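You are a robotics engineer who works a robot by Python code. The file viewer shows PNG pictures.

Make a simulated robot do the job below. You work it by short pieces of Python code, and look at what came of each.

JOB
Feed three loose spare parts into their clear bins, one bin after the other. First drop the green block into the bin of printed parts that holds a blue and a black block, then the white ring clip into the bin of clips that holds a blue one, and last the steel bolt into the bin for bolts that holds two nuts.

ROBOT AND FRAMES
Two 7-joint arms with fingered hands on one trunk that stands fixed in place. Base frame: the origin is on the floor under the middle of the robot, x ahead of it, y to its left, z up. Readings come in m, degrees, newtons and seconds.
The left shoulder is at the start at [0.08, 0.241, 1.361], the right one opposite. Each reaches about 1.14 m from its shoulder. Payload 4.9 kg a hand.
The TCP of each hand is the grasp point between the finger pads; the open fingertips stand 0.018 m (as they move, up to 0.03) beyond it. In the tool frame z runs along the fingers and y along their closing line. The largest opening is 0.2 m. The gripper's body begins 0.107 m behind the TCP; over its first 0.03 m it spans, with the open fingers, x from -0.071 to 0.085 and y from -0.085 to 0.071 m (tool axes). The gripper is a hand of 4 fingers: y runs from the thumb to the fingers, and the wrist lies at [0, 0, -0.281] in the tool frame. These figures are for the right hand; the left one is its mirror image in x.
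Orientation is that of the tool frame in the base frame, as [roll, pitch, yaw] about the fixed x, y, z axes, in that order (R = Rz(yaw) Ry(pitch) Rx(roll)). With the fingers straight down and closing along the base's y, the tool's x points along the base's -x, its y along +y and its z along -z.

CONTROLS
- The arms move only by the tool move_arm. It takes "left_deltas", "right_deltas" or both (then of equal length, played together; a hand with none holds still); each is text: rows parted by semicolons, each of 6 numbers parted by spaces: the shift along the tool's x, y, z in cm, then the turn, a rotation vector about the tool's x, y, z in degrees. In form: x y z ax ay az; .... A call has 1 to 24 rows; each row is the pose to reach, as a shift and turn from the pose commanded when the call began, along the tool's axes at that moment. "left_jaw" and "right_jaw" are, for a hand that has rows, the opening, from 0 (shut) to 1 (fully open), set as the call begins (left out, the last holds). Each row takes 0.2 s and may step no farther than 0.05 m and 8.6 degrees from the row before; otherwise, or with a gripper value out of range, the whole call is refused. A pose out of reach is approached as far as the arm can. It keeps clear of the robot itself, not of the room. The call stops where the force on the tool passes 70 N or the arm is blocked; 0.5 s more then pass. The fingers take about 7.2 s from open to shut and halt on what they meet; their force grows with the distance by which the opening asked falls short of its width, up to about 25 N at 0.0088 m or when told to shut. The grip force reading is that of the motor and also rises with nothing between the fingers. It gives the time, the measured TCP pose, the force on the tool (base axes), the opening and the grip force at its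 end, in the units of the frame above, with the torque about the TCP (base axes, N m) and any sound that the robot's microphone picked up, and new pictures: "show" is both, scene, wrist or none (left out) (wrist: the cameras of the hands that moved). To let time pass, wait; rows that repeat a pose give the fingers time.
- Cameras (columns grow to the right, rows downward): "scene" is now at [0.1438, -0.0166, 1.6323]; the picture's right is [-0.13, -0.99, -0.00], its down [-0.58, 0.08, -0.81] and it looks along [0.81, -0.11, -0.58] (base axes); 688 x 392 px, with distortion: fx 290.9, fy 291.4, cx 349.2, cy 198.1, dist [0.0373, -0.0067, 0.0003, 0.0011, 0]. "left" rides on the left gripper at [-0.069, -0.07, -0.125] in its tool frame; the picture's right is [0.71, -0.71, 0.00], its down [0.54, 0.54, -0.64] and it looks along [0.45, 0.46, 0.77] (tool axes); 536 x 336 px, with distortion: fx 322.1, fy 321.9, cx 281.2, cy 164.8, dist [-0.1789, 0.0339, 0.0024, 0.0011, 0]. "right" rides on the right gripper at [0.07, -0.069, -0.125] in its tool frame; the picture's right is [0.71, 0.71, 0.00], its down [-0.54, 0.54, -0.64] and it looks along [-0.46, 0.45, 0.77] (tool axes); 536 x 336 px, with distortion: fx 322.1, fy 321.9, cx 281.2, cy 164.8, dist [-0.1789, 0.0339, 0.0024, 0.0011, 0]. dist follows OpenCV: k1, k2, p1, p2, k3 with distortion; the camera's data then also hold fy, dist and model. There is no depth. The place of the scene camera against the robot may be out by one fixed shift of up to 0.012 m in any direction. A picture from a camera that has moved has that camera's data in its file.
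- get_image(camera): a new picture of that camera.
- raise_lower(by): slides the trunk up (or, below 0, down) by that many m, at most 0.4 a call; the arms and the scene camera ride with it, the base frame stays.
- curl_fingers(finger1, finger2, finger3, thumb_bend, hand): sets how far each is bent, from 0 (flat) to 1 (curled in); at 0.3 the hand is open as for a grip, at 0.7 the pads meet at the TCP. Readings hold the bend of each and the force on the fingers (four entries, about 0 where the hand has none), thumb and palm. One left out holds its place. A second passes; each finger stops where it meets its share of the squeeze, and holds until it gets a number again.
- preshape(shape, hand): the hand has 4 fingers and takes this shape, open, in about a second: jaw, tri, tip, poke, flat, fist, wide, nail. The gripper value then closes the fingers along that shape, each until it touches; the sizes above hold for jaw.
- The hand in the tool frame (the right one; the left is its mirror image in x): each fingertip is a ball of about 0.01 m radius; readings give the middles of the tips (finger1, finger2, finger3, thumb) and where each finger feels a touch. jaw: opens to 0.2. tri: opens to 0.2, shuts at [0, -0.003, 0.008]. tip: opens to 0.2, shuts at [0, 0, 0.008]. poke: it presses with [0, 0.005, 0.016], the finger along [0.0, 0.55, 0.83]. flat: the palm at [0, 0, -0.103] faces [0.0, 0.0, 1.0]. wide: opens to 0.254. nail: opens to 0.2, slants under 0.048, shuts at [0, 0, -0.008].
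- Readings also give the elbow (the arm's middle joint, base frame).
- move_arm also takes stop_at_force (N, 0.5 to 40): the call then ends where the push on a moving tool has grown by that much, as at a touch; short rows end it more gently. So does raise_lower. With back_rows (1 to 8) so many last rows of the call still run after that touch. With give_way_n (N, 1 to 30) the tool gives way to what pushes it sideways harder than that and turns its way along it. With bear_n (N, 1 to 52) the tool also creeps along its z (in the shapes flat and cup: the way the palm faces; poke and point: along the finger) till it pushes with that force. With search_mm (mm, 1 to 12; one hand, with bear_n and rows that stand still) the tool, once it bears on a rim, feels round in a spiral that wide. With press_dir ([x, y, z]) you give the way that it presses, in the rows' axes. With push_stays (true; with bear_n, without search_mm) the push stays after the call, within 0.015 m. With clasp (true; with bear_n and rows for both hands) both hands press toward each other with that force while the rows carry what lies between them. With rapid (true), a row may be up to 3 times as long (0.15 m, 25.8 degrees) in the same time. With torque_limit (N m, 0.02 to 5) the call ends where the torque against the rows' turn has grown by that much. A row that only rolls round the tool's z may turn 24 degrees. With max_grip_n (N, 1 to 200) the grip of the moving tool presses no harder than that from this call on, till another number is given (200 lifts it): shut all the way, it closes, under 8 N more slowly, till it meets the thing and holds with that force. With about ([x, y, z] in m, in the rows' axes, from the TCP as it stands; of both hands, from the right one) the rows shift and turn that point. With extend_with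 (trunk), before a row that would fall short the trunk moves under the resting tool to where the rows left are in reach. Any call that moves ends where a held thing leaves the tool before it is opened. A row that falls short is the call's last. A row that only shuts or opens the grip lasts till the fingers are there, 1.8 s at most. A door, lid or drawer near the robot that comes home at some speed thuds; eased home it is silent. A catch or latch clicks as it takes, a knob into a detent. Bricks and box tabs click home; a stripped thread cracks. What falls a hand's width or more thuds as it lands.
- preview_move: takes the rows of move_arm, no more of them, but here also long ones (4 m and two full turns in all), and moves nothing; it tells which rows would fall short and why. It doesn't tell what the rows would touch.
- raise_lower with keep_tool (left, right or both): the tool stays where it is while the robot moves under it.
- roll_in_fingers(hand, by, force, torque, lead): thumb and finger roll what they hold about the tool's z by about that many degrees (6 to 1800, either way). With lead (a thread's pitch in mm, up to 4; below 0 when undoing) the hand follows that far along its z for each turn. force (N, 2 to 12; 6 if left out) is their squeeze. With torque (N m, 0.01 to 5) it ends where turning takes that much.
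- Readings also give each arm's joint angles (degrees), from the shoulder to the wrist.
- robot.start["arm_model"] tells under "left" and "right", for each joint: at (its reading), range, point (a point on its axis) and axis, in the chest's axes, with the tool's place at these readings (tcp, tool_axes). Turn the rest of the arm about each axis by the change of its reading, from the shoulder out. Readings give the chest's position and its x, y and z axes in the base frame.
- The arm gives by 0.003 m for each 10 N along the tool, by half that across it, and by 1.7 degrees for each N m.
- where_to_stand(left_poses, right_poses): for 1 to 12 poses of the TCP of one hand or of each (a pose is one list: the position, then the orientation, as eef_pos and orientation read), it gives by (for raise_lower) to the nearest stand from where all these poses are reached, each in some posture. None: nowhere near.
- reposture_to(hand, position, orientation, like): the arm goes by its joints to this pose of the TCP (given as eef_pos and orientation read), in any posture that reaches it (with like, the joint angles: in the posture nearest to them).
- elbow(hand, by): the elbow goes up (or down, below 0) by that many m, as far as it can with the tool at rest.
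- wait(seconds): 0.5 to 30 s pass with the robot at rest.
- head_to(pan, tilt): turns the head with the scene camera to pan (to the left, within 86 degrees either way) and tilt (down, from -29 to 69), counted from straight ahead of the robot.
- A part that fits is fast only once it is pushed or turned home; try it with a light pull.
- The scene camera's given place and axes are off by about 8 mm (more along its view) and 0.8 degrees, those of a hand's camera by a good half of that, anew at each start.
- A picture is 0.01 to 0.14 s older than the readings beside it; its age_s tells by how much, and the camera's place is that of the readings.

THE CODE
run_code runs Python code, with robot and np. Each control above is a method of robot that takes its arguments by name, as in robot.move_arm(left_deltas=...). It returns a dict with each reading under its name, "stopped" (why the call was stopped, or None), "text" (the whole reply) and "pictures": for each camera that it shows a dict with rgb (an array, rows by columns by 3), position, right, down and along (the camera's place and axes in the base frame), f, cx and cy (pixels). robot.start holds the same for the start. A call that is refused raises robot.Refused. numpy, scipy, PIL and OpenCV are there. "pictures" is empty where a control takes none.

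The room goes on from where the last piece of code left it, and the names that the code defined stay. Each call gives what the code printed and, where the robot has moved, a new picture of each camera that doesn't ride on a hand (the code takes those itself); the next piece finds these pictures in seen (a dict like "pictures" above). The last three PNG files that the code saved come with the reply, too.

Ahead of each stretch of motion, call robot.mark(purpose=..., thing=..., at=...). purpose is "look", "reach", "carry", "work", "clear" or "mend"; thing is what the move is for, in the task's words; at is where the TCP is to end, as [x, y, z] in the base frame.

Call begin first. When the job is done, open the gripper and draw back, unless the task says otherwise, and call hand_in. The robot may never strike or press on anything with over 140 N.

Request:
begin()

```text
The code runs in /workdir/runs/start0.
time: 0.0
left_eef_pos: [0.7806, 0.2102, 1.16]
left_orientation: [180.0, -0.1, 179.9]
left_contact_force: [0.4, 0.5, 0.1]
left_moment: [0.01, 0.04, 0.02]
left_width: 0.2001
left_grip_force: 0.1
left_shape: jaw
left_bend: [0.3, 0.3, 0.3, 0.3]
left_finger forces: [0.0, 0.0, 0.0, 0.1, 0.0, 0.0]
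left_fingertips: [[-0.1099, 0.0005, 0.0075], [0.0, 0.1091, 0.0081], [0.1105, -0.001, 0.0077], [0.0001, -0.1102, 0.0077]]
left_joint angles: [-36.7, 76.6, 61.5, 83.1, -71.3, -115.5, 51.4]
left_elbow: [0.4531, 0.0055, 1.2776]
right_eef_pos: [0.4212, -0.6185, 1.2292]
right_orientation: [179.9, -0.1, -180.0]
right_contact_force: [0.4, 0.7, -0.6]
right_moment: [0.03, 0.03, 0.0]
right_width: 0.1999
right_grip_force: 0.1
right_shape: jaw
right_bend: [0.3, 0.3, 0.3, 0.3]
right_finger forces: [0.0, 0.0, 0.0, 0.0, 0.0, 0.0]
right_fingertips: [[0.1091, 0.0004, 0.0082], [0.0, 0.1088, 0.0081], [-0.1094, -0.0009, 0.0084], [0.0, -0.1102, 0.0084]]
right_joint angles: [-8.8, 104.1, 79.1, 116.2, 72.8, 93.3, -19.3]
right_elbow: [0.5136, -0.2162, 1.4805]
trunk travel left (down, up): [-0.379, 0.461]
chest position: [0.0073, -0.0018, 1.3607]
chest axes: [[1.0, -0.0002, -0.0052], [0.0002, 1.0, 0.0015], [0.0052, -0.0015, 1.0]]
head pan, tilt: [-7.6, 35.2]
at 0 s; pictures: scene
```

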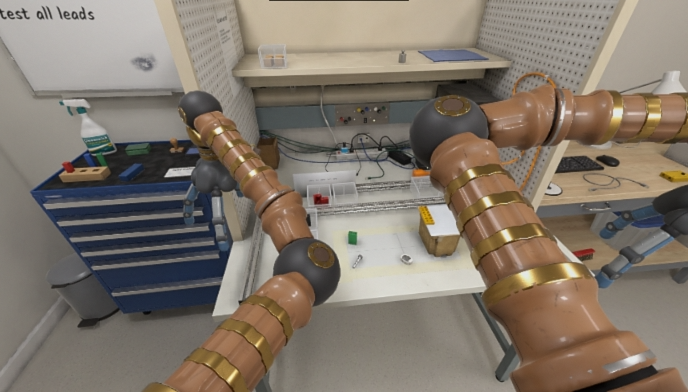

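```python
from PIL import Image
import cv2
print(robot.start.keys())
def save(p,name,s=2,box=None):
    im=Image.fromarray(p['rgb'])
    if box: im=im.crop(box)
    im=im.resize((int(im.width*s),int(im.height*s)),Image.LANCZOS); im.save(name)
P={}
for c in ['scene','left','right']:
    r=robot.get_image(camera=c)
    P[c]=r['pictures'][c]
    print(c,{k:v for k,v in P[c].items() if k!='rgb'})
    save(P[c],c+'.png',2)
print(robot.start['arm_model'])
```

```text
dict_keys(['stopped', 'text', 'time', 'left_eef_pos', 'left_orientation', 'left_contact_force', 'left_moment', 'left_width', 'left_grip_force', 'left_shape', 'left_bend', 'left_finger forces', 'left_fingertips', 'left_joint angles', 'left_elbow', 'right_eef_pos', 'right_orientation', 'right_contact_force', 'right_moment', 'right_width', 'right_grip_force', 'right_shape', 'right_bend', 'right_finger forces', 'right_fingertips', 'right_joint angles', 'right_elbow', 'trunk travel left (down, up)', 'chest position', 'chest axes', 'head pan, tilt', 'pictures', 'arm_model'])
scene {'position': array([ 0.1438, -0.0166,  1.6323]), 'right': array([-1.328e-01, -9.911e-01, -8.000e-04]), 'down': array([-0.5761,  0.0778, -0.8137]), 'along': array([ 0.8065, -0.1076, -0.5813]), 'f': 290.9, 'cx': 349.2, 'cy': 198.1, 'fy': 291.4, 'dist': array([ 0.0373, -0.0067,  0.0003,  0.0011,  0.    ]), 'model': 'radial', 'age_s': 0.043}
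left {'position': array([0.85  , 0.1408, 1.2851]), 'right': array([-0.7073, -0.7069,  0.001 ]), 'down': array([-0.5399,  0.5411,  0.6447]), 'along': array([-0.4563,  0.4554, -0.7644]), 'f': 322.1, 'cx': 281.2, 'cy': 164.8, 'fy': 321.9, 'dist': array([-0.1789,  0.0339,  0.0024,  0.0011,  0.    ]), 'model': 'radial', 'age_s': 0.039}
right {'position': array([ 0.3523, -0.6882,  1.3551]), 'right': array([-0.7076,  0.7066,  0.0019]), 'down': array([0.5422, 0.5412, 0.6428]), 'along': array([ 0.4532,  0.4559, -0.766 ]), 'f': 322.1, 'cx': 281.2, 'cy': 164.8, 'fy': 321.9, 'dist': array([-0.1789,  0.0339,  0.0024,  0.0011,  0.    ]), 'model': 'radial', 'age_s': 0.042}
{'left': {'at': [-36.73, 76.57, 61.45, 83.11, -71.27, -115.55, 51.37], 'range': [[-107.0, 107.0], [-66.0, 124.0], [-147.0, 147.0], [2.0, 147.0], [-164.0, 164.0], [-115.0, 115.0], [-172.0, 172.0]], 'point': [[0.0724, 0.2432, 0.1105], [0.0729, 0.243, 0.0002], [0.1777, 0.1649, -0.0303], [0.4474, 0.0091, -0.0821], [0.5691, 0.0565, -0.0361], [0.7659, 0.2148, 0.0864], [0.7665, 0.2146, 0.0164]], 'axis': [[-0.0052, 0.0015, 1.0], [-0.5981, -0.8014, -0.0019], [-0.7807, 0.5821, 0.2273], [-0.1268, -0.5037, 0.8545], [-0.7012, -0.5638, -0.4364], [0.6238, -0.7816, 0.0076], [-0.0092, 0.0023, 1.0]], 'slides': [False, False, False, False, False, False, False], 'tcp': [0.7685, 0.2141, -0.1943], 'tool_axes': [[-1.0, 0.0006, -0.0092], [0.0006, 1.0, -0.0023], [0.0092, -0.0023, -1.0]]}, 'right': {'at': [-8.76, 104.09, 79.14, 116.24, 72.8, 93.28, -19.3], 'range': [[-107.0, 107.0], [-66.0, 124.0], [-147.0, 147.0], [2.0, 147.0], [-164.0, 164.0], [-115.0, 115.0], [-172.0, 172.0]], 'point': [[0.0724, -0.2387, 0.1112], [0.0729, -0.2389, 0.0009], [0.2014, -0.219, 0.0342], [0.5053, -0.2131, 0.1195], [0.4991, -0.35, 0.1395], [0.4063, -0.6144, 0.1553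], [0.407, -0.6145, 0.0853]], 'axis': [[0.0052, -0.0015, -1.0], [0.1523, -0.9883, 0.0023], [0.9573, 0.1481, 0.2482], [0.27, -0.1513, -0.9509], [-0.3306, -0.9421, 0.056], [0.9437, -0.3306, 0.0096], [0.0095, -0.002, -1.0]], 'slides': [False, False, False, False, False, False, False], 'tcp': [0.409, -0.615, -0.1254], 'tool_axes': [[-1.0, 0.0001, -0.0095], [0.0001, 1.0, -0.002], [0.0095, -0.002, -1.0]]}}
at 0 s; pictures: scene.png, left.png, right.png
```

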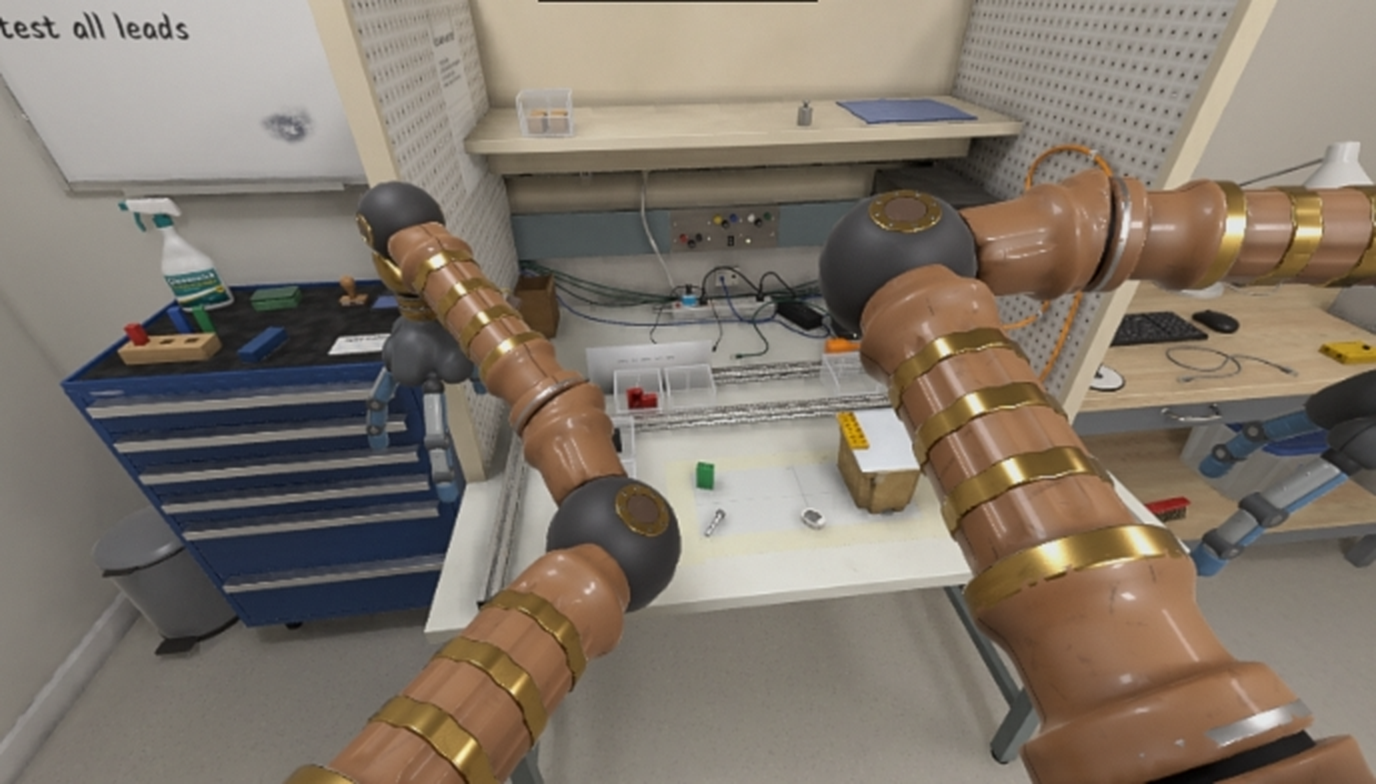

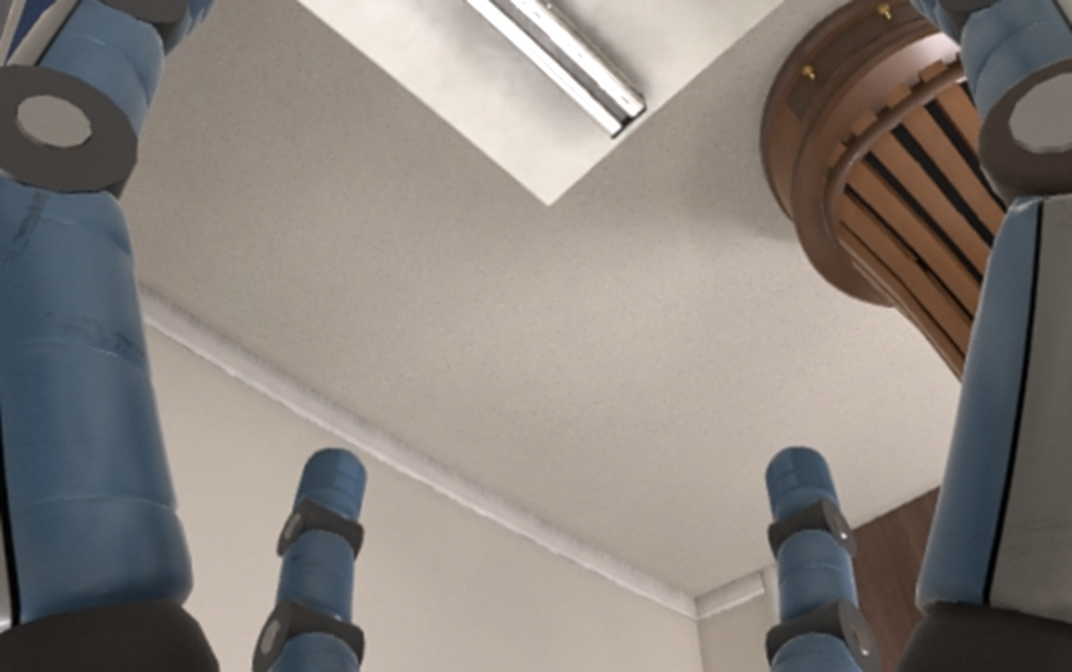

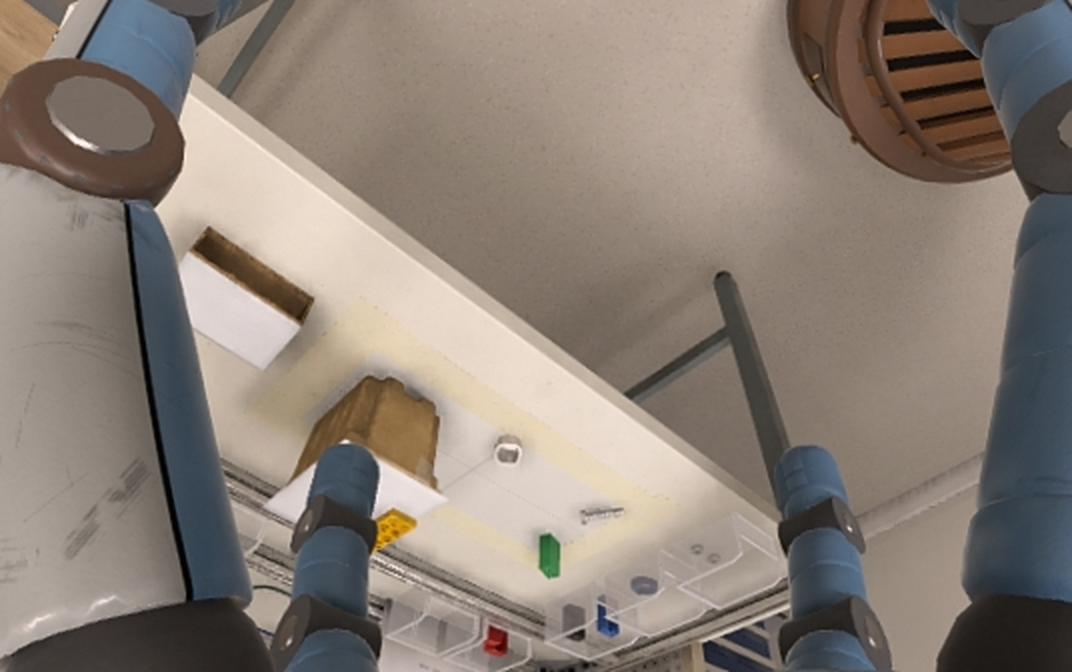

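```python
def Kmat(p): return np.array([[p['f'],0,p['cx']],[0,p.get('fy',p['f']),p['cy']],[0,0,1.]])
def Rcam(p): return np.array([p['right'],p['down'],p['along']]).T
def ray(p,u,v):
    xy=cv2.undistortPointsIter(np.array([[[u,v]]],float),Kmat(p),np.array(p['dist'],float),None,None,(3,100,1e-9))[0,0]
    d=Rcam(p)@np.array([xy[0],xy[1],1]); return np.array(p['position'],float),d/np.linalg.norm(d)
def onz(p,u,v,z):
    o,d=ray(p,u,v); return o+d*(z-o[2])/d[2]
def proj(p,X):
    X=np.atleast_2d(np.array(X,float)); Xc=(X-p['position'])@Rcam(p)
    return cv2.projectPoints(Xc,np.zeros(3),np.zeros(3),Kmat(p),np.array(p['dist'],float))[0][:,0]
def tri(*obs):
    A=np.zeros((3,3));b=np.zeros(3);rs=[]
    for p,u,v in obs:
        o,d=ray(p,u,v);M=np.eye(3)-np.outer(d,d);A+=M;b+=M@o;rs.append((o,M))
    X=np.linalg.solve(A,b); return X,[round(float(np.linalg.norm(M@(X-o))),4) for o,M in rs]
def zoom(p,name,box,s=6,grid=10):
    from PIL import ImageDraw
    im=Image.fromarray(p['rgb']).crop(box); im=im.resize((im.width*s,im.height*s),Image.BICUBIC)
    d=ImageDraw.Draw(im)
    for u in range(-(-box[0]//grid)*grid,box[2],grid):
        x=(u-box[0]+.5)*s; d.line([x,0,x,6],fill=(255,0,0)); d.text((x+2,6),str(u),fill=(255,0,0))
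    for v in range(-(-box[1]//grid)*grid,box[3],grid):
        y=(v-box[1]+.5)*s; d.line([0,y,6,y],fill=(255,0,0)); d.text((8,y-5),str(v),fill=(255,0,0))
    im.save(name)
np.set_printoptions(precision=4,suppress=True)
zoom(P['right'],'a.png',(180,200,410,336),6)
zoom(P['scene'],'b.png',(280,160,470,290),7)
S,R=P['scene'],P['right']
print('clip',tri((S,406,258.5),(R,253.5,225)))
print('bolt',tri((S,357,261),(R,300.5,257)))
print('green',tri((S,352,237),(R,274,277)))
print('table corner',tri((S,212.5,315),(P['left'],274.5,102.5)))
```

```text
clip (array([ 0.8236, -0.3087,  0.8621]), [0.0001, 0.0001])
bolt (array([ 0.8308, -0.1353,  0.8667]), [0.0001, 0.0001])
green (array([ 0.9347, -0.1325,  0.8828]), [0.0003, 0.0003])
table corner (array([0.6903, 0.3126, 0.8614]), [0.0016, 0.0016])
at 0 s; pictures: a.png, b.png
```

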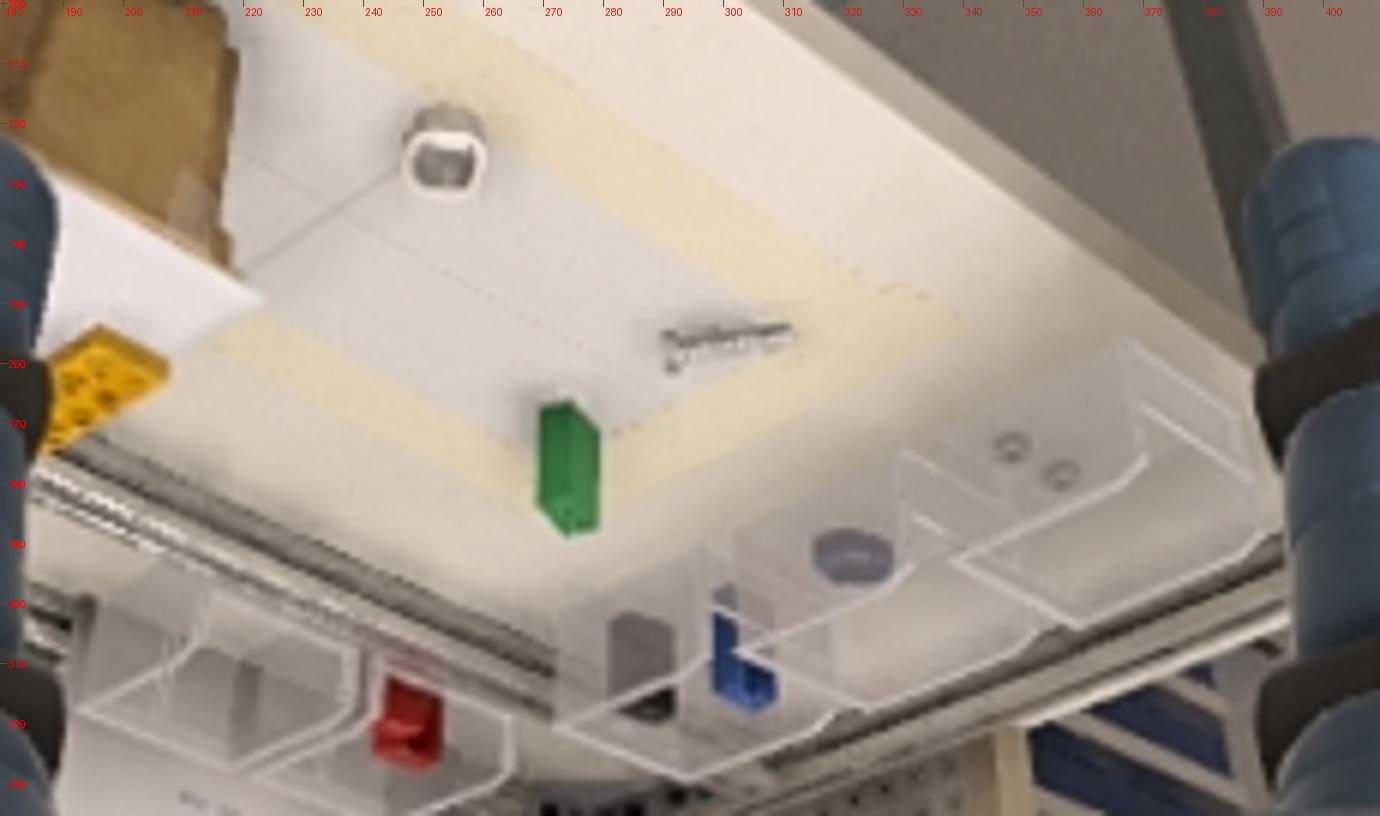

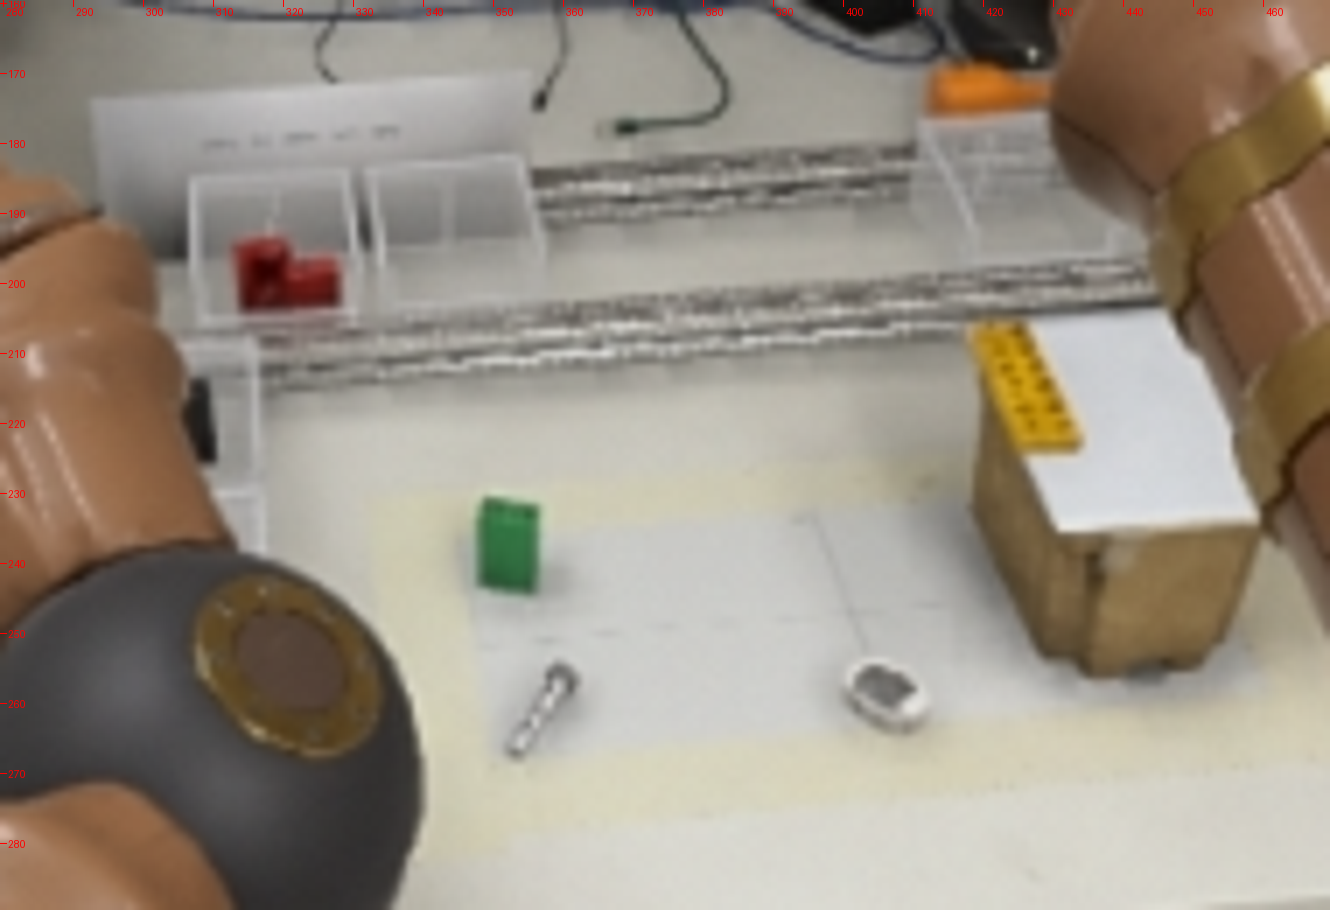

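```python
for n,u,v,z in [('nut1',348,274,.865),('nut2',356,278.5,.865),('bluering',321.5,292,.868),('black',286,304,.863),('blue',300,299,.863),
  ('binbolt FR base',366.5,256,.86),('binbolt FL base',386,270,.86),('bin clip FR base',330,274.5,.86),('bin blk FR base',296.5,290,.86),('bin blk BR base',272,301,.86)]:
    print(n,onz(R,u,v,z))
print('bin blk BR top',tri((S,316.5,208),(R,272,320.5)))
print('bin clip BR top',tri((S,316.5,230),(R,301,308)))
for z in (.92,.93,.94):
  print(z)
  for n,u,v in [('blk BR',272,320.5),('blk BL',294,329),('blk FL',316,321),('clip BR',301,308),('clip BL',324,318),('clip FR',328.5,297),('clip FL',350,308),('bolt BR',337.5,293),('bolt BL',359,304),('bolt FR',368,279),('bolt FL',387,292)]:
    print('  ',n,onz(R,u,v,z))
print('box top FL',tri((S,430.5,235),(R,223,249)))
print('box top FR',onz(S,459,233,.96),'BL',onz(S,418,206,.96))
print('box base',onz(S,428,253,.86),onz(S,435,256,.86),onz(S,452,254,.86),onz(S,418.5,232,.86))
print('left post base',onz(S,236,241,.86),onz(S,243,240,.86))
print('right post',onz(S,533,210,.86))
print('table front',onz(S,480,289,.86),onz(S,320,304,.86))
zoom(S,'a.png',(150,0,400,330),4,20)
```

```text
nut1 [0.7967 0.0307 0.865 ]
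nut2 [0.7958 0.0694 0.865 ]
bluering [0.9149 0.0524 0.868 ]
black [1.0553 0.0392 0.863 ]
blue [0.9989 0.0459 0.863 ]
binbolt FR base [0.7102 0.0002 0.86  ]
binbolt FL base [0.7121 0.1053 0.86  ]
bin clip FR base [0.8391 0.001  0.86  ]
bin blk FR base [ 0.9695 -0.002   0.86  ]
bin blk BR base [ 1.0767 -0.0043  0.86  ]
bin blk BR top (array([ 1.0695, -0.0093,  0.9301]), [0.0006, 0.0006])
bin clip BR top (array([ 0.9502, -0.004 ,  0.924 ]), [0.0033, 0.0033])
0.92
   blk BR [1.0878 0.0076 0.92  ]
   blk BL [1.0866 0.1085 0.92  ]
   blk FL [0.9928 0.1118 0.92  ]
   clip BR [0.9614 0.006  0.92  ]
   clip BL [0.9604 0.1128 0.92  ]
   clip FR [0.8603 0.0109 0.92  ]
   clip FL [0.8616 0.1163 0.92  ]
   bolt BR [0.8282 0.011  0.92  ]
   bolt BL [0.8275 0.1151 0.92  ]
   bolt FR [0.7259 0.0111 0.92  ]
   bolt FL [0.7303 0.1156 0.92  ]
0.93
   blk BR [ 1.0709 -0.0084  0.93  ]
   blk BL [1.0697 0.0902 0.93  ]
   blk FL [0.978  0.0934 0.93  ]
   clip BR [ 0.9474 -0.01    0.93  ]
   clip BL [0.9465 0.0944 0.93  ]
   clip FR [ 0.8487 -0.0051  0.93  ]
   clip FL [0.8498 0.0978 0.93  ]
   bolt BR [ 0.8172 -0.005   0.93  ]
   bolt BL [0.8166 0.0966 0.93  ]
   bolt FR [ 0.7173 -0.005   0.93  ]
   bolt FL [0.7216 0.0972 0.93  ]
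0.94
   blk BR [ 1.054  -0.0244  0.94  ]
   blk BL [1.0529 0.0719 0.94  ]
   blk FL [0.9633 0.075  0.94  ]
   clip BR [ 0.9334 -0.0259  0.94  ]
   clip BL [0.9325 0.076  0.94  ]
   clip FR [ 0.837  -0.0212  0.94  ]
   clip FL [0.8381 0.0793 0.94  ]
   bolt BR [ 0.8063 -0.0211  0.94  ]
   bolt BL [0.8056 0.0781 0.94  ]
   bolt FR [ 0.7087 -0.0211  0.94  ]
   bolt FL [0.713  0.0787 0.94  ]
box top FL (array([ 0.8256, -0.3816,  0.9655]), [0.0018, 0.0018])
box top FR [ 0.8258 -0.4822  0.96  ] BL [ 0.99   -0.3945  0.96  ]
box base [ 0.841  -0.3955  0.86  ] [ 0.8239 -0.4149  0.86  ] [ 0.8255 -0.4785  0.86  ] [ 0.9531 -0.3981  0.86  ]
left post base [0.9972 0.3006 0.86  ] [0.9991 0.2755 0.86  ]
right post [ 1.0246 -0.9229  0.86  ]
table front [ 0.6725 -0.5026  0.86  ] [0.6833 0.0007 0.86  ]
at 0 s; pictures: a.png
```

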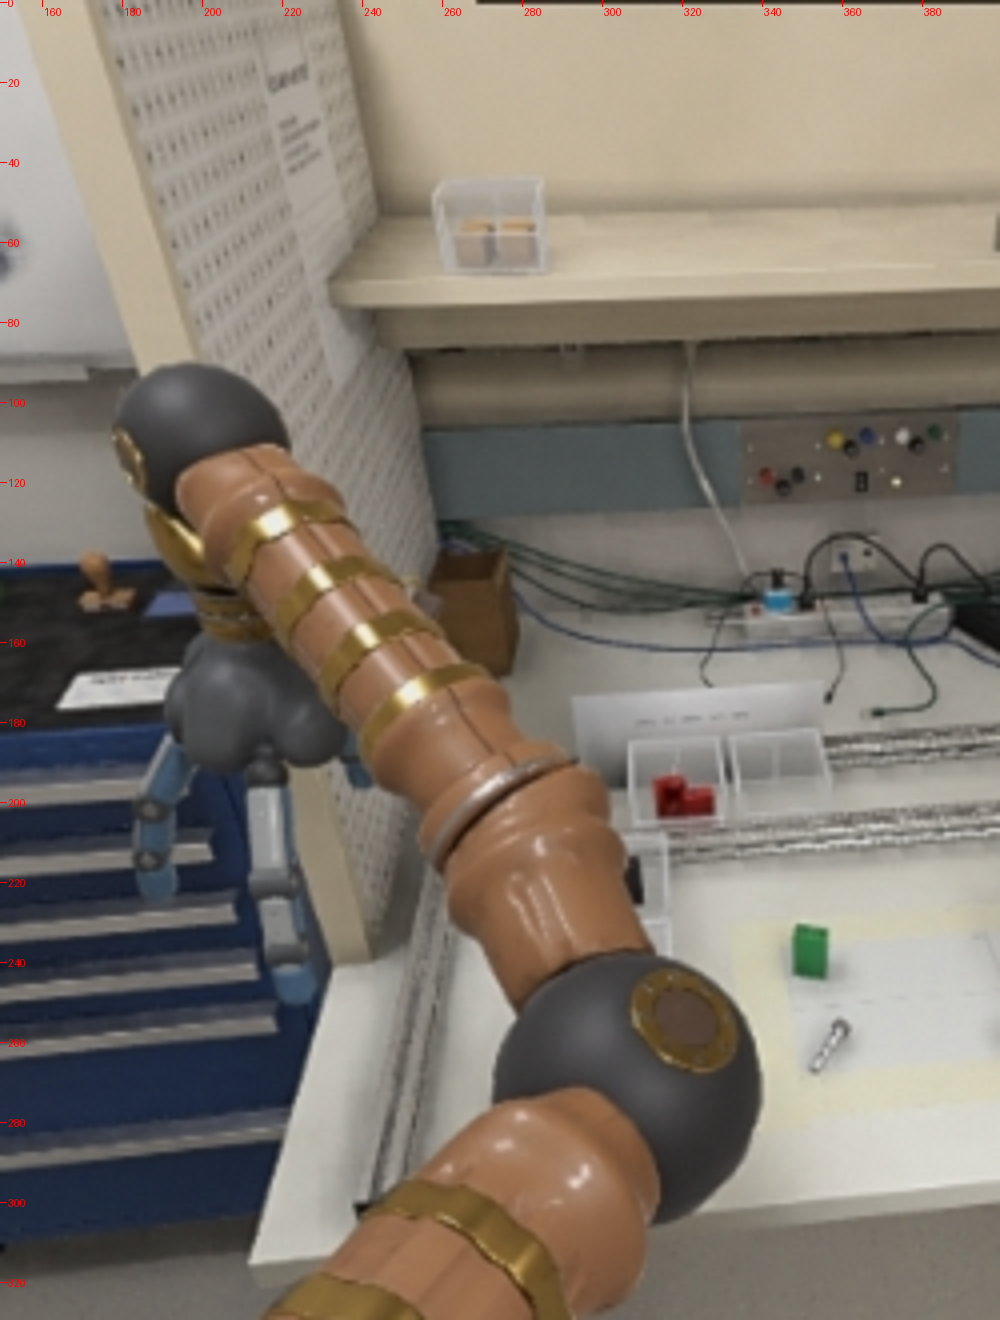

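```python
def snap(c,n=6):
    ps=[robot.get_image(camera=c)['pictures'][c] for i in range(n)]
    p=dict(ps[-1]); p['rgb']=np.mean([q['rgb'].astype(float) for q in ps],0).round().astype(np.uint8); return p
R0=snap('right',10); S0=snap('scene',10)
zoom(R0,'a.png',(260,255,340,336),14,5)
zoom(S0,'b.png',(335,220,420,275),15,5)
from scipy.spatial.transform import Rotation as Rot
AM=robot.start['arm_model']
def fk(side,q,chest=None,axes=None):
    m=AM[side]; chest=np.array(robot.start['chest position'] if chest is None else chest); A=np.array(robot.start['chest axes'] if axes is None else axes).T
    T=np.eye(4); pts=[]
    for i in range(7):
        p=np.array(m['point'][i]); a=np.array(m['axis'][i]); a=a/np.linalg.norm(a)
        pts.append(T[:3,:3]@p+T[:3,3])
        Rr=Rot.from_rotvec(a*np.radians(q[i]-m['at'][i])).as_matrix()
        Ti=np.eye(4);Ti[:3,:3]=Rr;Ti[:3,3]=p-Rr@p; T=T@Ti
    tcp=T[:3,:3]@np.array(m['tcp'])+T[:3,3]; Rt=T[:3,:3]@np.array(m['tool_axes']).T
    return chest+A@tcp,A@Rt,[chest+A@p for p in pts]
for s in ('left','right'):
    q=list(AM[s]['at']); print(fk(s,q)[0])
    for e in (2,10,20,30,40):
        q[3]=e; pts=fk(s,q)[2]; print(e,np.linalg.norm(pts[5]-pts[1]))
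print(robot.get_image(camera='scene')['text'])
```

```text
[0.7748 0.2124 1.1627]
2 0.8613948059692863
10 0.8640304970095475
20 0.861415211267348
30 0.8522543650897804
40 0.8366180115457809
[ 0.4155 -0.6167  1.2323]
2 0.8613301018051913
10 0.8639676189142792
20 0.8613550032024578
30 0.8521972319728581
40 0.8365643310893746
taken
at 0 s; pictures: a.png, b.png
```

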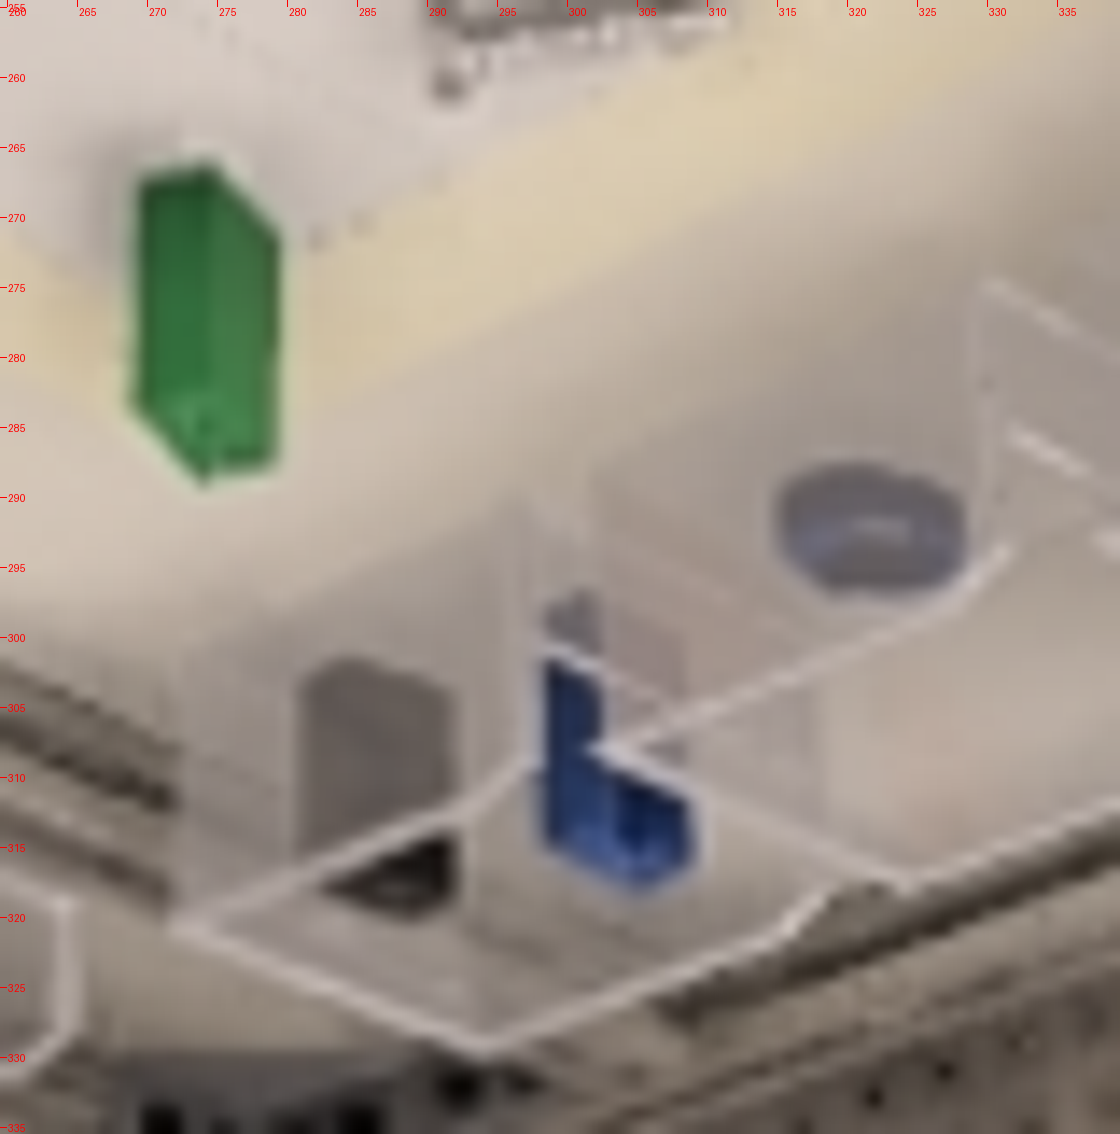

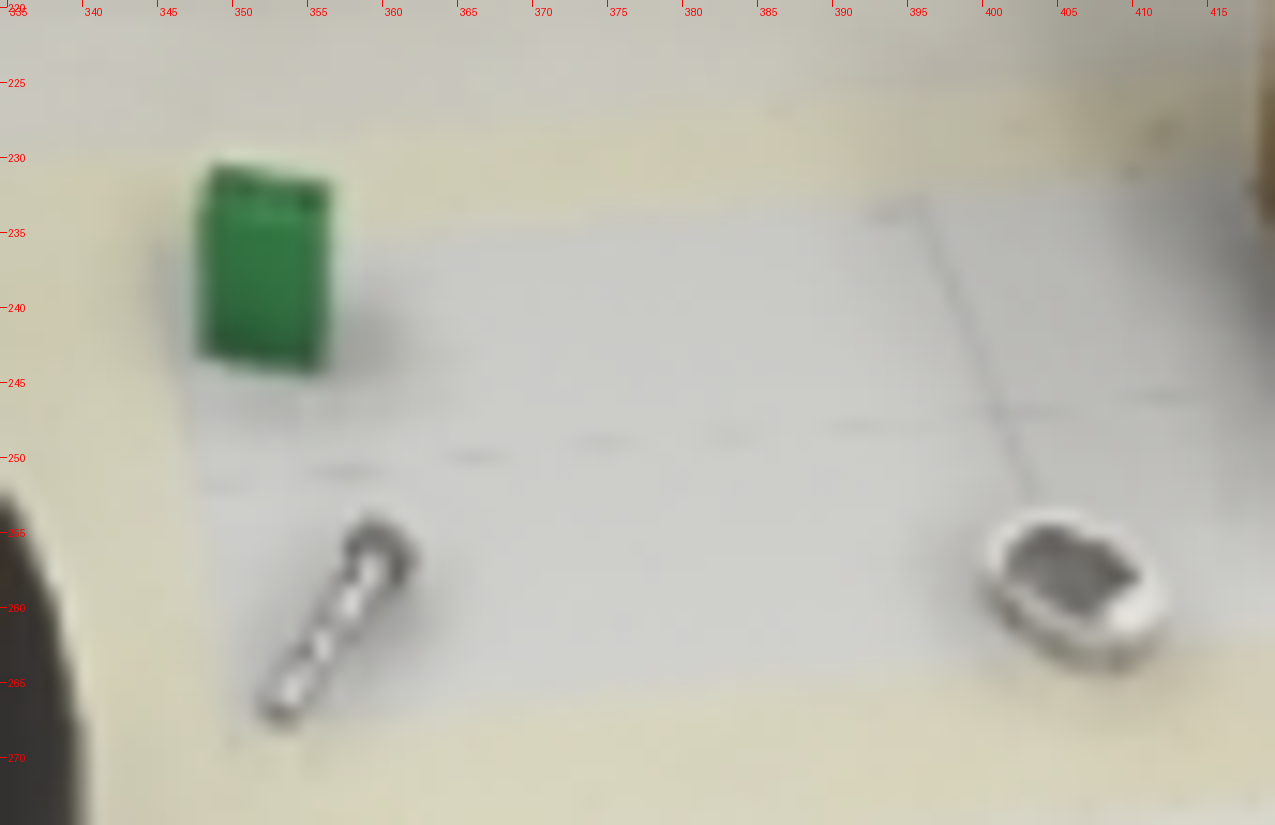

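```python
print('base FR',tri((S0,355.8,244.7),(R0,274.5,266)))
print('base FL',tri((S0,347.6,243.3),(R0,279.5,271.2)))
print('top BL',tri((S0,348.8,230.2),(R0,273.8,289.3)))
print('top BR',tri((S0,356.6,231.6),(R0,268.6,283.5)))
print('top FL',tri((S0,347.5,233),(R0,279.3,287.8)))
for n,u,v,z in [('blk b',281,303.5,.863),('blk b',284,301.3,.863),('blk b',292,304,.863),('blk t',289,320.3,.908),('blk t',292,318.3,.908),('blk t',281,317,.908),
                ('blu b',298.3,298.5,.863),('blu b',301.5,296.7,.863),('blu t',298,314.5,.908),('blu t',305.5,318.3,.908),('blu t',309,316,.908)]:
    print(n,onz(R0,u,v,z))
print('black in scene',onz(S0,309,213.8,.908),onz(S0,310.5,225.3,.863))
print('bolt',onz(S0,360,256,.866),onz(S0,353,267.3,.864),onz(R0,291,257.5,.866),onz(R0,311,255,.864))
print('clip',[onz(S0,u,v,.872) for u,v in [(400.3,256.5),(404.5,253.5),(412.3,259.5),(408.5,262.3)]])
def Rof(o): return Rot.from_euler('xyz',o,degrees=True).as_matrix()
def Oof(Rm): return Rot.from_matrix(Rm).as_euler('xyz',degrees=True)
R_down=np.diag([-1.,1,-1])
def Rtool(yaw,tilt=0,az=None):
    az=yaw if az is None else az
    ax=np.array([np.sin(np.radians(az)),-np.cos(np.radians(az)),0])
    return Rot.from_rotvec(ax*np.radians(tilt)).as_matrix()@Rot.from_euler('z',yaw,degrees=True).as_matrix()@R_down
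CMD={s:(np.array(robot.start[s+'_eef_pos']),Rof(robot.start[s+'_orientation'])) for s in('left','right')}
def rows_txt(side,poses):
    p0,R0_=CMD[side]
    return '; '.join(' '.join('%.3f'%x for x in np.r_[R0_.T@(np.array(p)-p0)*100,Rot.from_matrix(R0_.T@Rm).as_rotvec(degrees=True)]) for p,Rm in poses)
for t in (15,20,25,30):
    print('tilt',t)
    print(' L',robot.where_to_stand(left_poses=[list(map(float,[.935,-.132,.89,*Oof(Rtool(-22,t))])),list(map(float,[1.02,.045,.94,*Oof(Rtool(-12,t))]))])['text'])
    print(' R',robot.where_to_stand(right_poses=[list(map(float,[.935,-.132,.89,*Oof(Rtool(-22,t,10))])),list(map(float,[1.02,.045,.94,*Oof(Rtool(-12,t,17))]))])['text'])
```

```text
base FR (array([ 0.9195, -0.1448,  0.8581]), [0.0009, 0.0009])
base FL (array([ 0.93  , -0.1152,  0.8581]), [0.0003, 0.0003])
top BL (array([ 0.9447, -0.1219,  0.9113]), [0.0014, 0.0014])
top BR (array([ 0.9364, -0.1498,  0.908 ]), [0.0011, 0.0011])
top FL (array([ 0.9304, -0.1151,  0.9102]), [0.0007, 0.0007])
blk b [1.0644 0.0249 0.863 ]
blk b [1.0462 0.0206 0.863 ]
blk b [1.0415 0.0533 0.863 ]
blk t [1.0676 0.065  0.908 ]
blk t [1.0498 0.0605 0.908 ]
blk t [1.0676 0.028  0.908 ]
blu b [1.0003 0.0394 0.863 ]
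blu b [0.9848 0.0376 0.863 ]
blu t [1.0165 0.0531 0.908 ]
blu t [1.0196 0.0922 0.908 ]
blu t [1.    0.087 0.908]
black in scene [1.0637 0.0222 0.908 ] [1.0458 0.0202 0.863 ]
bolt [ 0.8529 -0.1495  0.866 ] [ 0.8071 -0.1179  0.864 ] [ 0.8509 -0.1508  0.866 ] [ 0.8077 -0.1191  0.864 ]
clip [array([ 0.8266, -0.288 ,  0.872 ]), array([ 0.8385, -0.3066,  0.872 ]), array([ 0.8078, -0.3252,  0.872 ]), array([ 0.7972, -0.3084,  0.872 ])]
tilt 15
 L by: None
 R by: None
tilt 20
 L by: None
 R by: None
tilt 25
 L by: None
 R by: None
tilt 30
 L by: -0.2
 R by: None
at 0 s; pictures: scene
```

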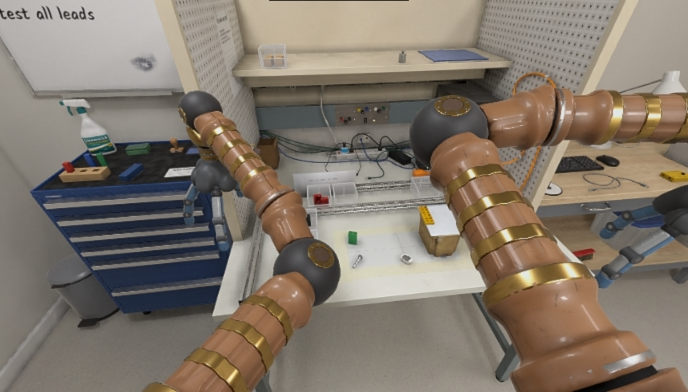

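```python
def prev(side,poses):
    try:
        r=robot.preview_move(**{side+'_deltas':rows_txt(side,poses)}); return r['text']
    except robot.Refused as e: return 'REFUSED '+str(e)
for t in (20,25,30,35,40):
    print('L',t,prev('left',[([.9,-.1,1.05],Rtool(-19,t)),([.933,-.133,.9],Rtool(-19,t)),([.933,-.133,1.0],Rtool(-19,t)),([1.015,.02,1.0],Rtool(-13,t)),([1.015,.02,.93],Rtool(-13,t))]))
for t in (15,20,25,30,35,40):
    print('R',t,prev('right',[([.8,-.3,1.1],Rtool(0,t)),([.933,-.133,.9],Rtool(-19,t,8)),([.933,-.133,1.0],Rtool(-19,t,8)),([1.015,.02,1.0],Rtool(17,t)),([1.015,.02,.93],Rtool(17,t))]))
```

```text
L 20 left hand would fall short: row 4, 5 (row 4: the arm is stretched; short by 0.011 m and 0.0 degrees; the last pose is in reach with the trunk moved by -0.1 m; with extend_with the robot looks for a place from which the rows are in reach)
left fingertips at the last pose, as now bent (base frame): [[1.117, -0.002, 0.961], [1.041, 0.128, 0.923], [0.916, 0.044, 0.885], [0.992, -0.086, 0.923]]
L 25 every row is in reach
left fingertips at the last pose, as now bent (base frame): [[1.114, -0.001, 0.97], [1.042, 0.128, 0.923], [0.92, 0.043, 0.877], [0.993, -0.086, 0.923]]
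L 30 every row is in reach
left fingertips at the last pose, as now bent (base frame): [[1.111, 0.0, 0.979], [1.043, 0.128, 0.924], [0.925, 0.042, 0.869], [0.993, -0.086, 0.924]]
L 35 every row is in reach
left fingertips at the last pose, as now bent (base frame): [[1.106, 0.001, 0.987], [1.043, 0.128, 0.924], [0.931, 0.041, 0.861], [0.994, -0.087, 0.924]]
L 40 every row is in reach
left fingertips at the last pose, as now bent (base frame): [[1.101, 0.002, 0.995], [1.044, 0.128, 0.925], [0.937, 0.039, 0.854], [0.994, -0.087, 0.925]]
R 15 right hand would fall short: row 2, 4, 5 (row 2: the arm would meet the other arm; short by 0.035 m and 2.0 degrees; no clear posture reaches the last pose from here; with extend_with the robot looks for a place from which the rows are in reach)
right fingertips at the last pose, as now bent (base frame): [[0.916, -0.01, 0.895], [0.985, 0.125, 0.924], [1.117, 0.052, 0.952], [1.049, -0.084, 0.924]]
R 20 right hand would fall short: row 2, 4, 5 (row 2: the arm would meet the other arm; short by 0.049 m and 3.0 degrees; no clear posture reaches the last pose from here; it does with the tool turned by [9.0, -29.0, 0.0] degrees about the base axes; with extend_with the robot looks for a place from which the rows are in reach)
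right fingertips at the last pose, as now bent (base frame): [[0.92, -0.009, 0.887], [0.986, 0.126, 0.924], [1.115, 0.051, 0.961], [1.05, -0.084, 0.924]]
R 25 right hand would fall short: row 2, 4, 5 (row 2: the arm would meet the other arm; short by 0.037 m and 2.0 degrees; the last pose is in reach with the trunk moved by -0.05 m; with extend_with the robot looks for a place from which the rows are in reach)
right fingertips at the last pose, as now bent (base frame): [[0.924, -0.007, 0.878], [0.986, 0.126, 0.924], [1.112, 0.051, 0.97], [1.05, -0.084, 0.925]]
R 30 right hand would fall short: row 4, 5 (row 4: the arm would meet the other arm; short by 0.01 m and 2.0 degrees; another posture of the arm reaches the last pose; with extend_with the robot looks for a place from which the rows are in reach)
right fingertips at the last pose, as now bent (base frame): [[0.928, -0.006, 0.87], [0.987, 0.126, 0.924], [1.109, 0.049, 0.979], [1.051, -0.083, 0.925]]
R 35 right hand would fall short: row 4, 5 (row 4: the arm would meet the other arm; short by 0.033 m and 7.0 degrees; another posture of the arm reaches the last pose; with extend_with the robot looks for a place from which the rows are in reach)
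right fingertips at the last pose, as now bent (base frame): [[0.934, -0.004, 0.862], [0.987, 0.126, 0.925], [1.104, 0.048, 0.988], [1.051, -0.083, 0.925]]
R 40 right hand would fall short: row 4, 5 (row 4: the arm would meet the other arm; short by 0.021 m and 4.0 degrees; another posture of the arm reaches the last pose; with extend_with the robot looks for a place from which the rows are in reach)
right fingertips at the last pose, as now bent (base frame): [[0.94, -0.002, 0.855], [0.988, 0.126, 0.925], [1.099, 0.047, 0.996], [1.052, -0.083, 0.926]]
at 0 s; pictures: scene
```

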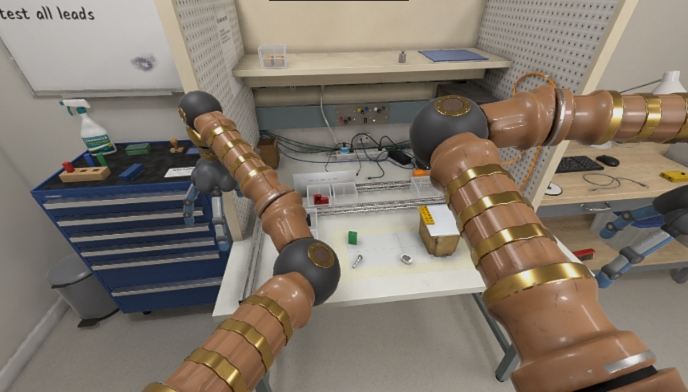

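```python
from scipy.interpolate import CubicSpline, PchipInterpolator
from scipy.spatial.transform import Slerp
def path(side,wps,n,ease=True):
    ps=np.array([CMD[side][0]]+[np.array(w[0],float) for w in wps]); Rs=Rot.from_matrix([CMD[side][1]]+[w[1] for w in wps])
    d=np.linalg.norm(np.diff(ps,axis=0),axis=1)+0.15*np.array([(Rs[i].inv()*Rs[i+1]).magnitude() for i in range(len(wps))])+1e-6
    s=np.r_[0,np.cumsum(d)]/d.sum(); s[-1]=1
    t=np.arange(1,n+1)/n
    if ease: t=0.4*t+0.6*(3*t*t-2*t**3)
    t=np.clip(t,0,1)
    return list(zip(PchipInterpolator(s,ps)(t),Slerp(s,Rs)(t).as_matrix()))
LAST={}
def rep(r,sides):
    print('t',r.get('time'),'stopped',r['stopped'], 'chest',r.get('chest position'))
    for s in sides:
        for k in ('eef_pos','orientation','contact_force','width','grip_force','bend','finger forces','fingertips','joint angles','elbow'):
            print(' ',s,k,r.get(s+'_'+k))
    for k in r:
        if k not in robot.start and k!='pictures': print('  extra',k,r[k])
def go(plans,**kw):
    args={s+'_deltas':rows_txt(s,p) for s,p in plans.items()}
    r=robot.move_arm(**args,**kw)
    for s,p in plans.items():
        CMD[s]=(np.array(p[-1][0]),np.array(p[-1][1]))
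        if r['stopped'] or 'bear_n' in kw or np.linalg.norm(CMD[s][0]-r[s+'_eef_pos'])>0.004:
            print('resync',s,CMD[s][0]); CMD[s]=(np.array(r[s+'_eef_pos']),Rof(r[s+'_orientation']))
    LAST.update(r); rep(r,plans.keys()); return r
pl=path('left',[([.885,-.02,1.07],Rtool(-14,20))],12)
print(prev('left',pl))
robot.mark(purpose='reach',thing='green block',at=[.933,-.133,.90])
r=go({'left':pl},left_jaw=0.62)
L1=snap('left'); save(L1,'a.png',2.5)
S1=snap('scene'); R1=snap('right'); zoom(R1,'b.png',(180,200,410,336),6)
```

```text
every row is in reach
left fingertips at the last pose, as now bent (base frame): [[0.987, -0.044, 1.101], [0.913, 0.088, 1.063], [0.786, 0.006, 1.025], [0.86, -0.126, 1.063]]
t 3.5 stopped None chest [0.0066, -0.0033, 1.3614]
  left eef_pos [0.884, -0.0193, 1.0721]
  left orientation [180.0, 20.1, 166.1]
  left contact_force [0.3, -0.4, -0.2]
  left width 0.1244
  left grip_force 0.0
  left bend [0.45, 0.45, 0.45, 0.45]
  left finger forces [0.0, 0.1, 0.0, 0.1, 0.0, 0.0]
  left fingertips [[-0.0708, 0.0, 0.0083], [-0.0001, 0.0708, 0.0084], [0.0712, -0.0005, 0.0078], [-0.0009, -0.0718, 0.0091]]
  left joint angles [-51.3, 75.9, 72.1, 72.8, -60.4, -84.7, 59.6]
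  left elbow [0.3847, -0.0767, 1.2657]
  extra left joints allow a turn about the tool's z of [300.0, -110.0]
at 4 s; pictures: scene, a.png, b.png
```

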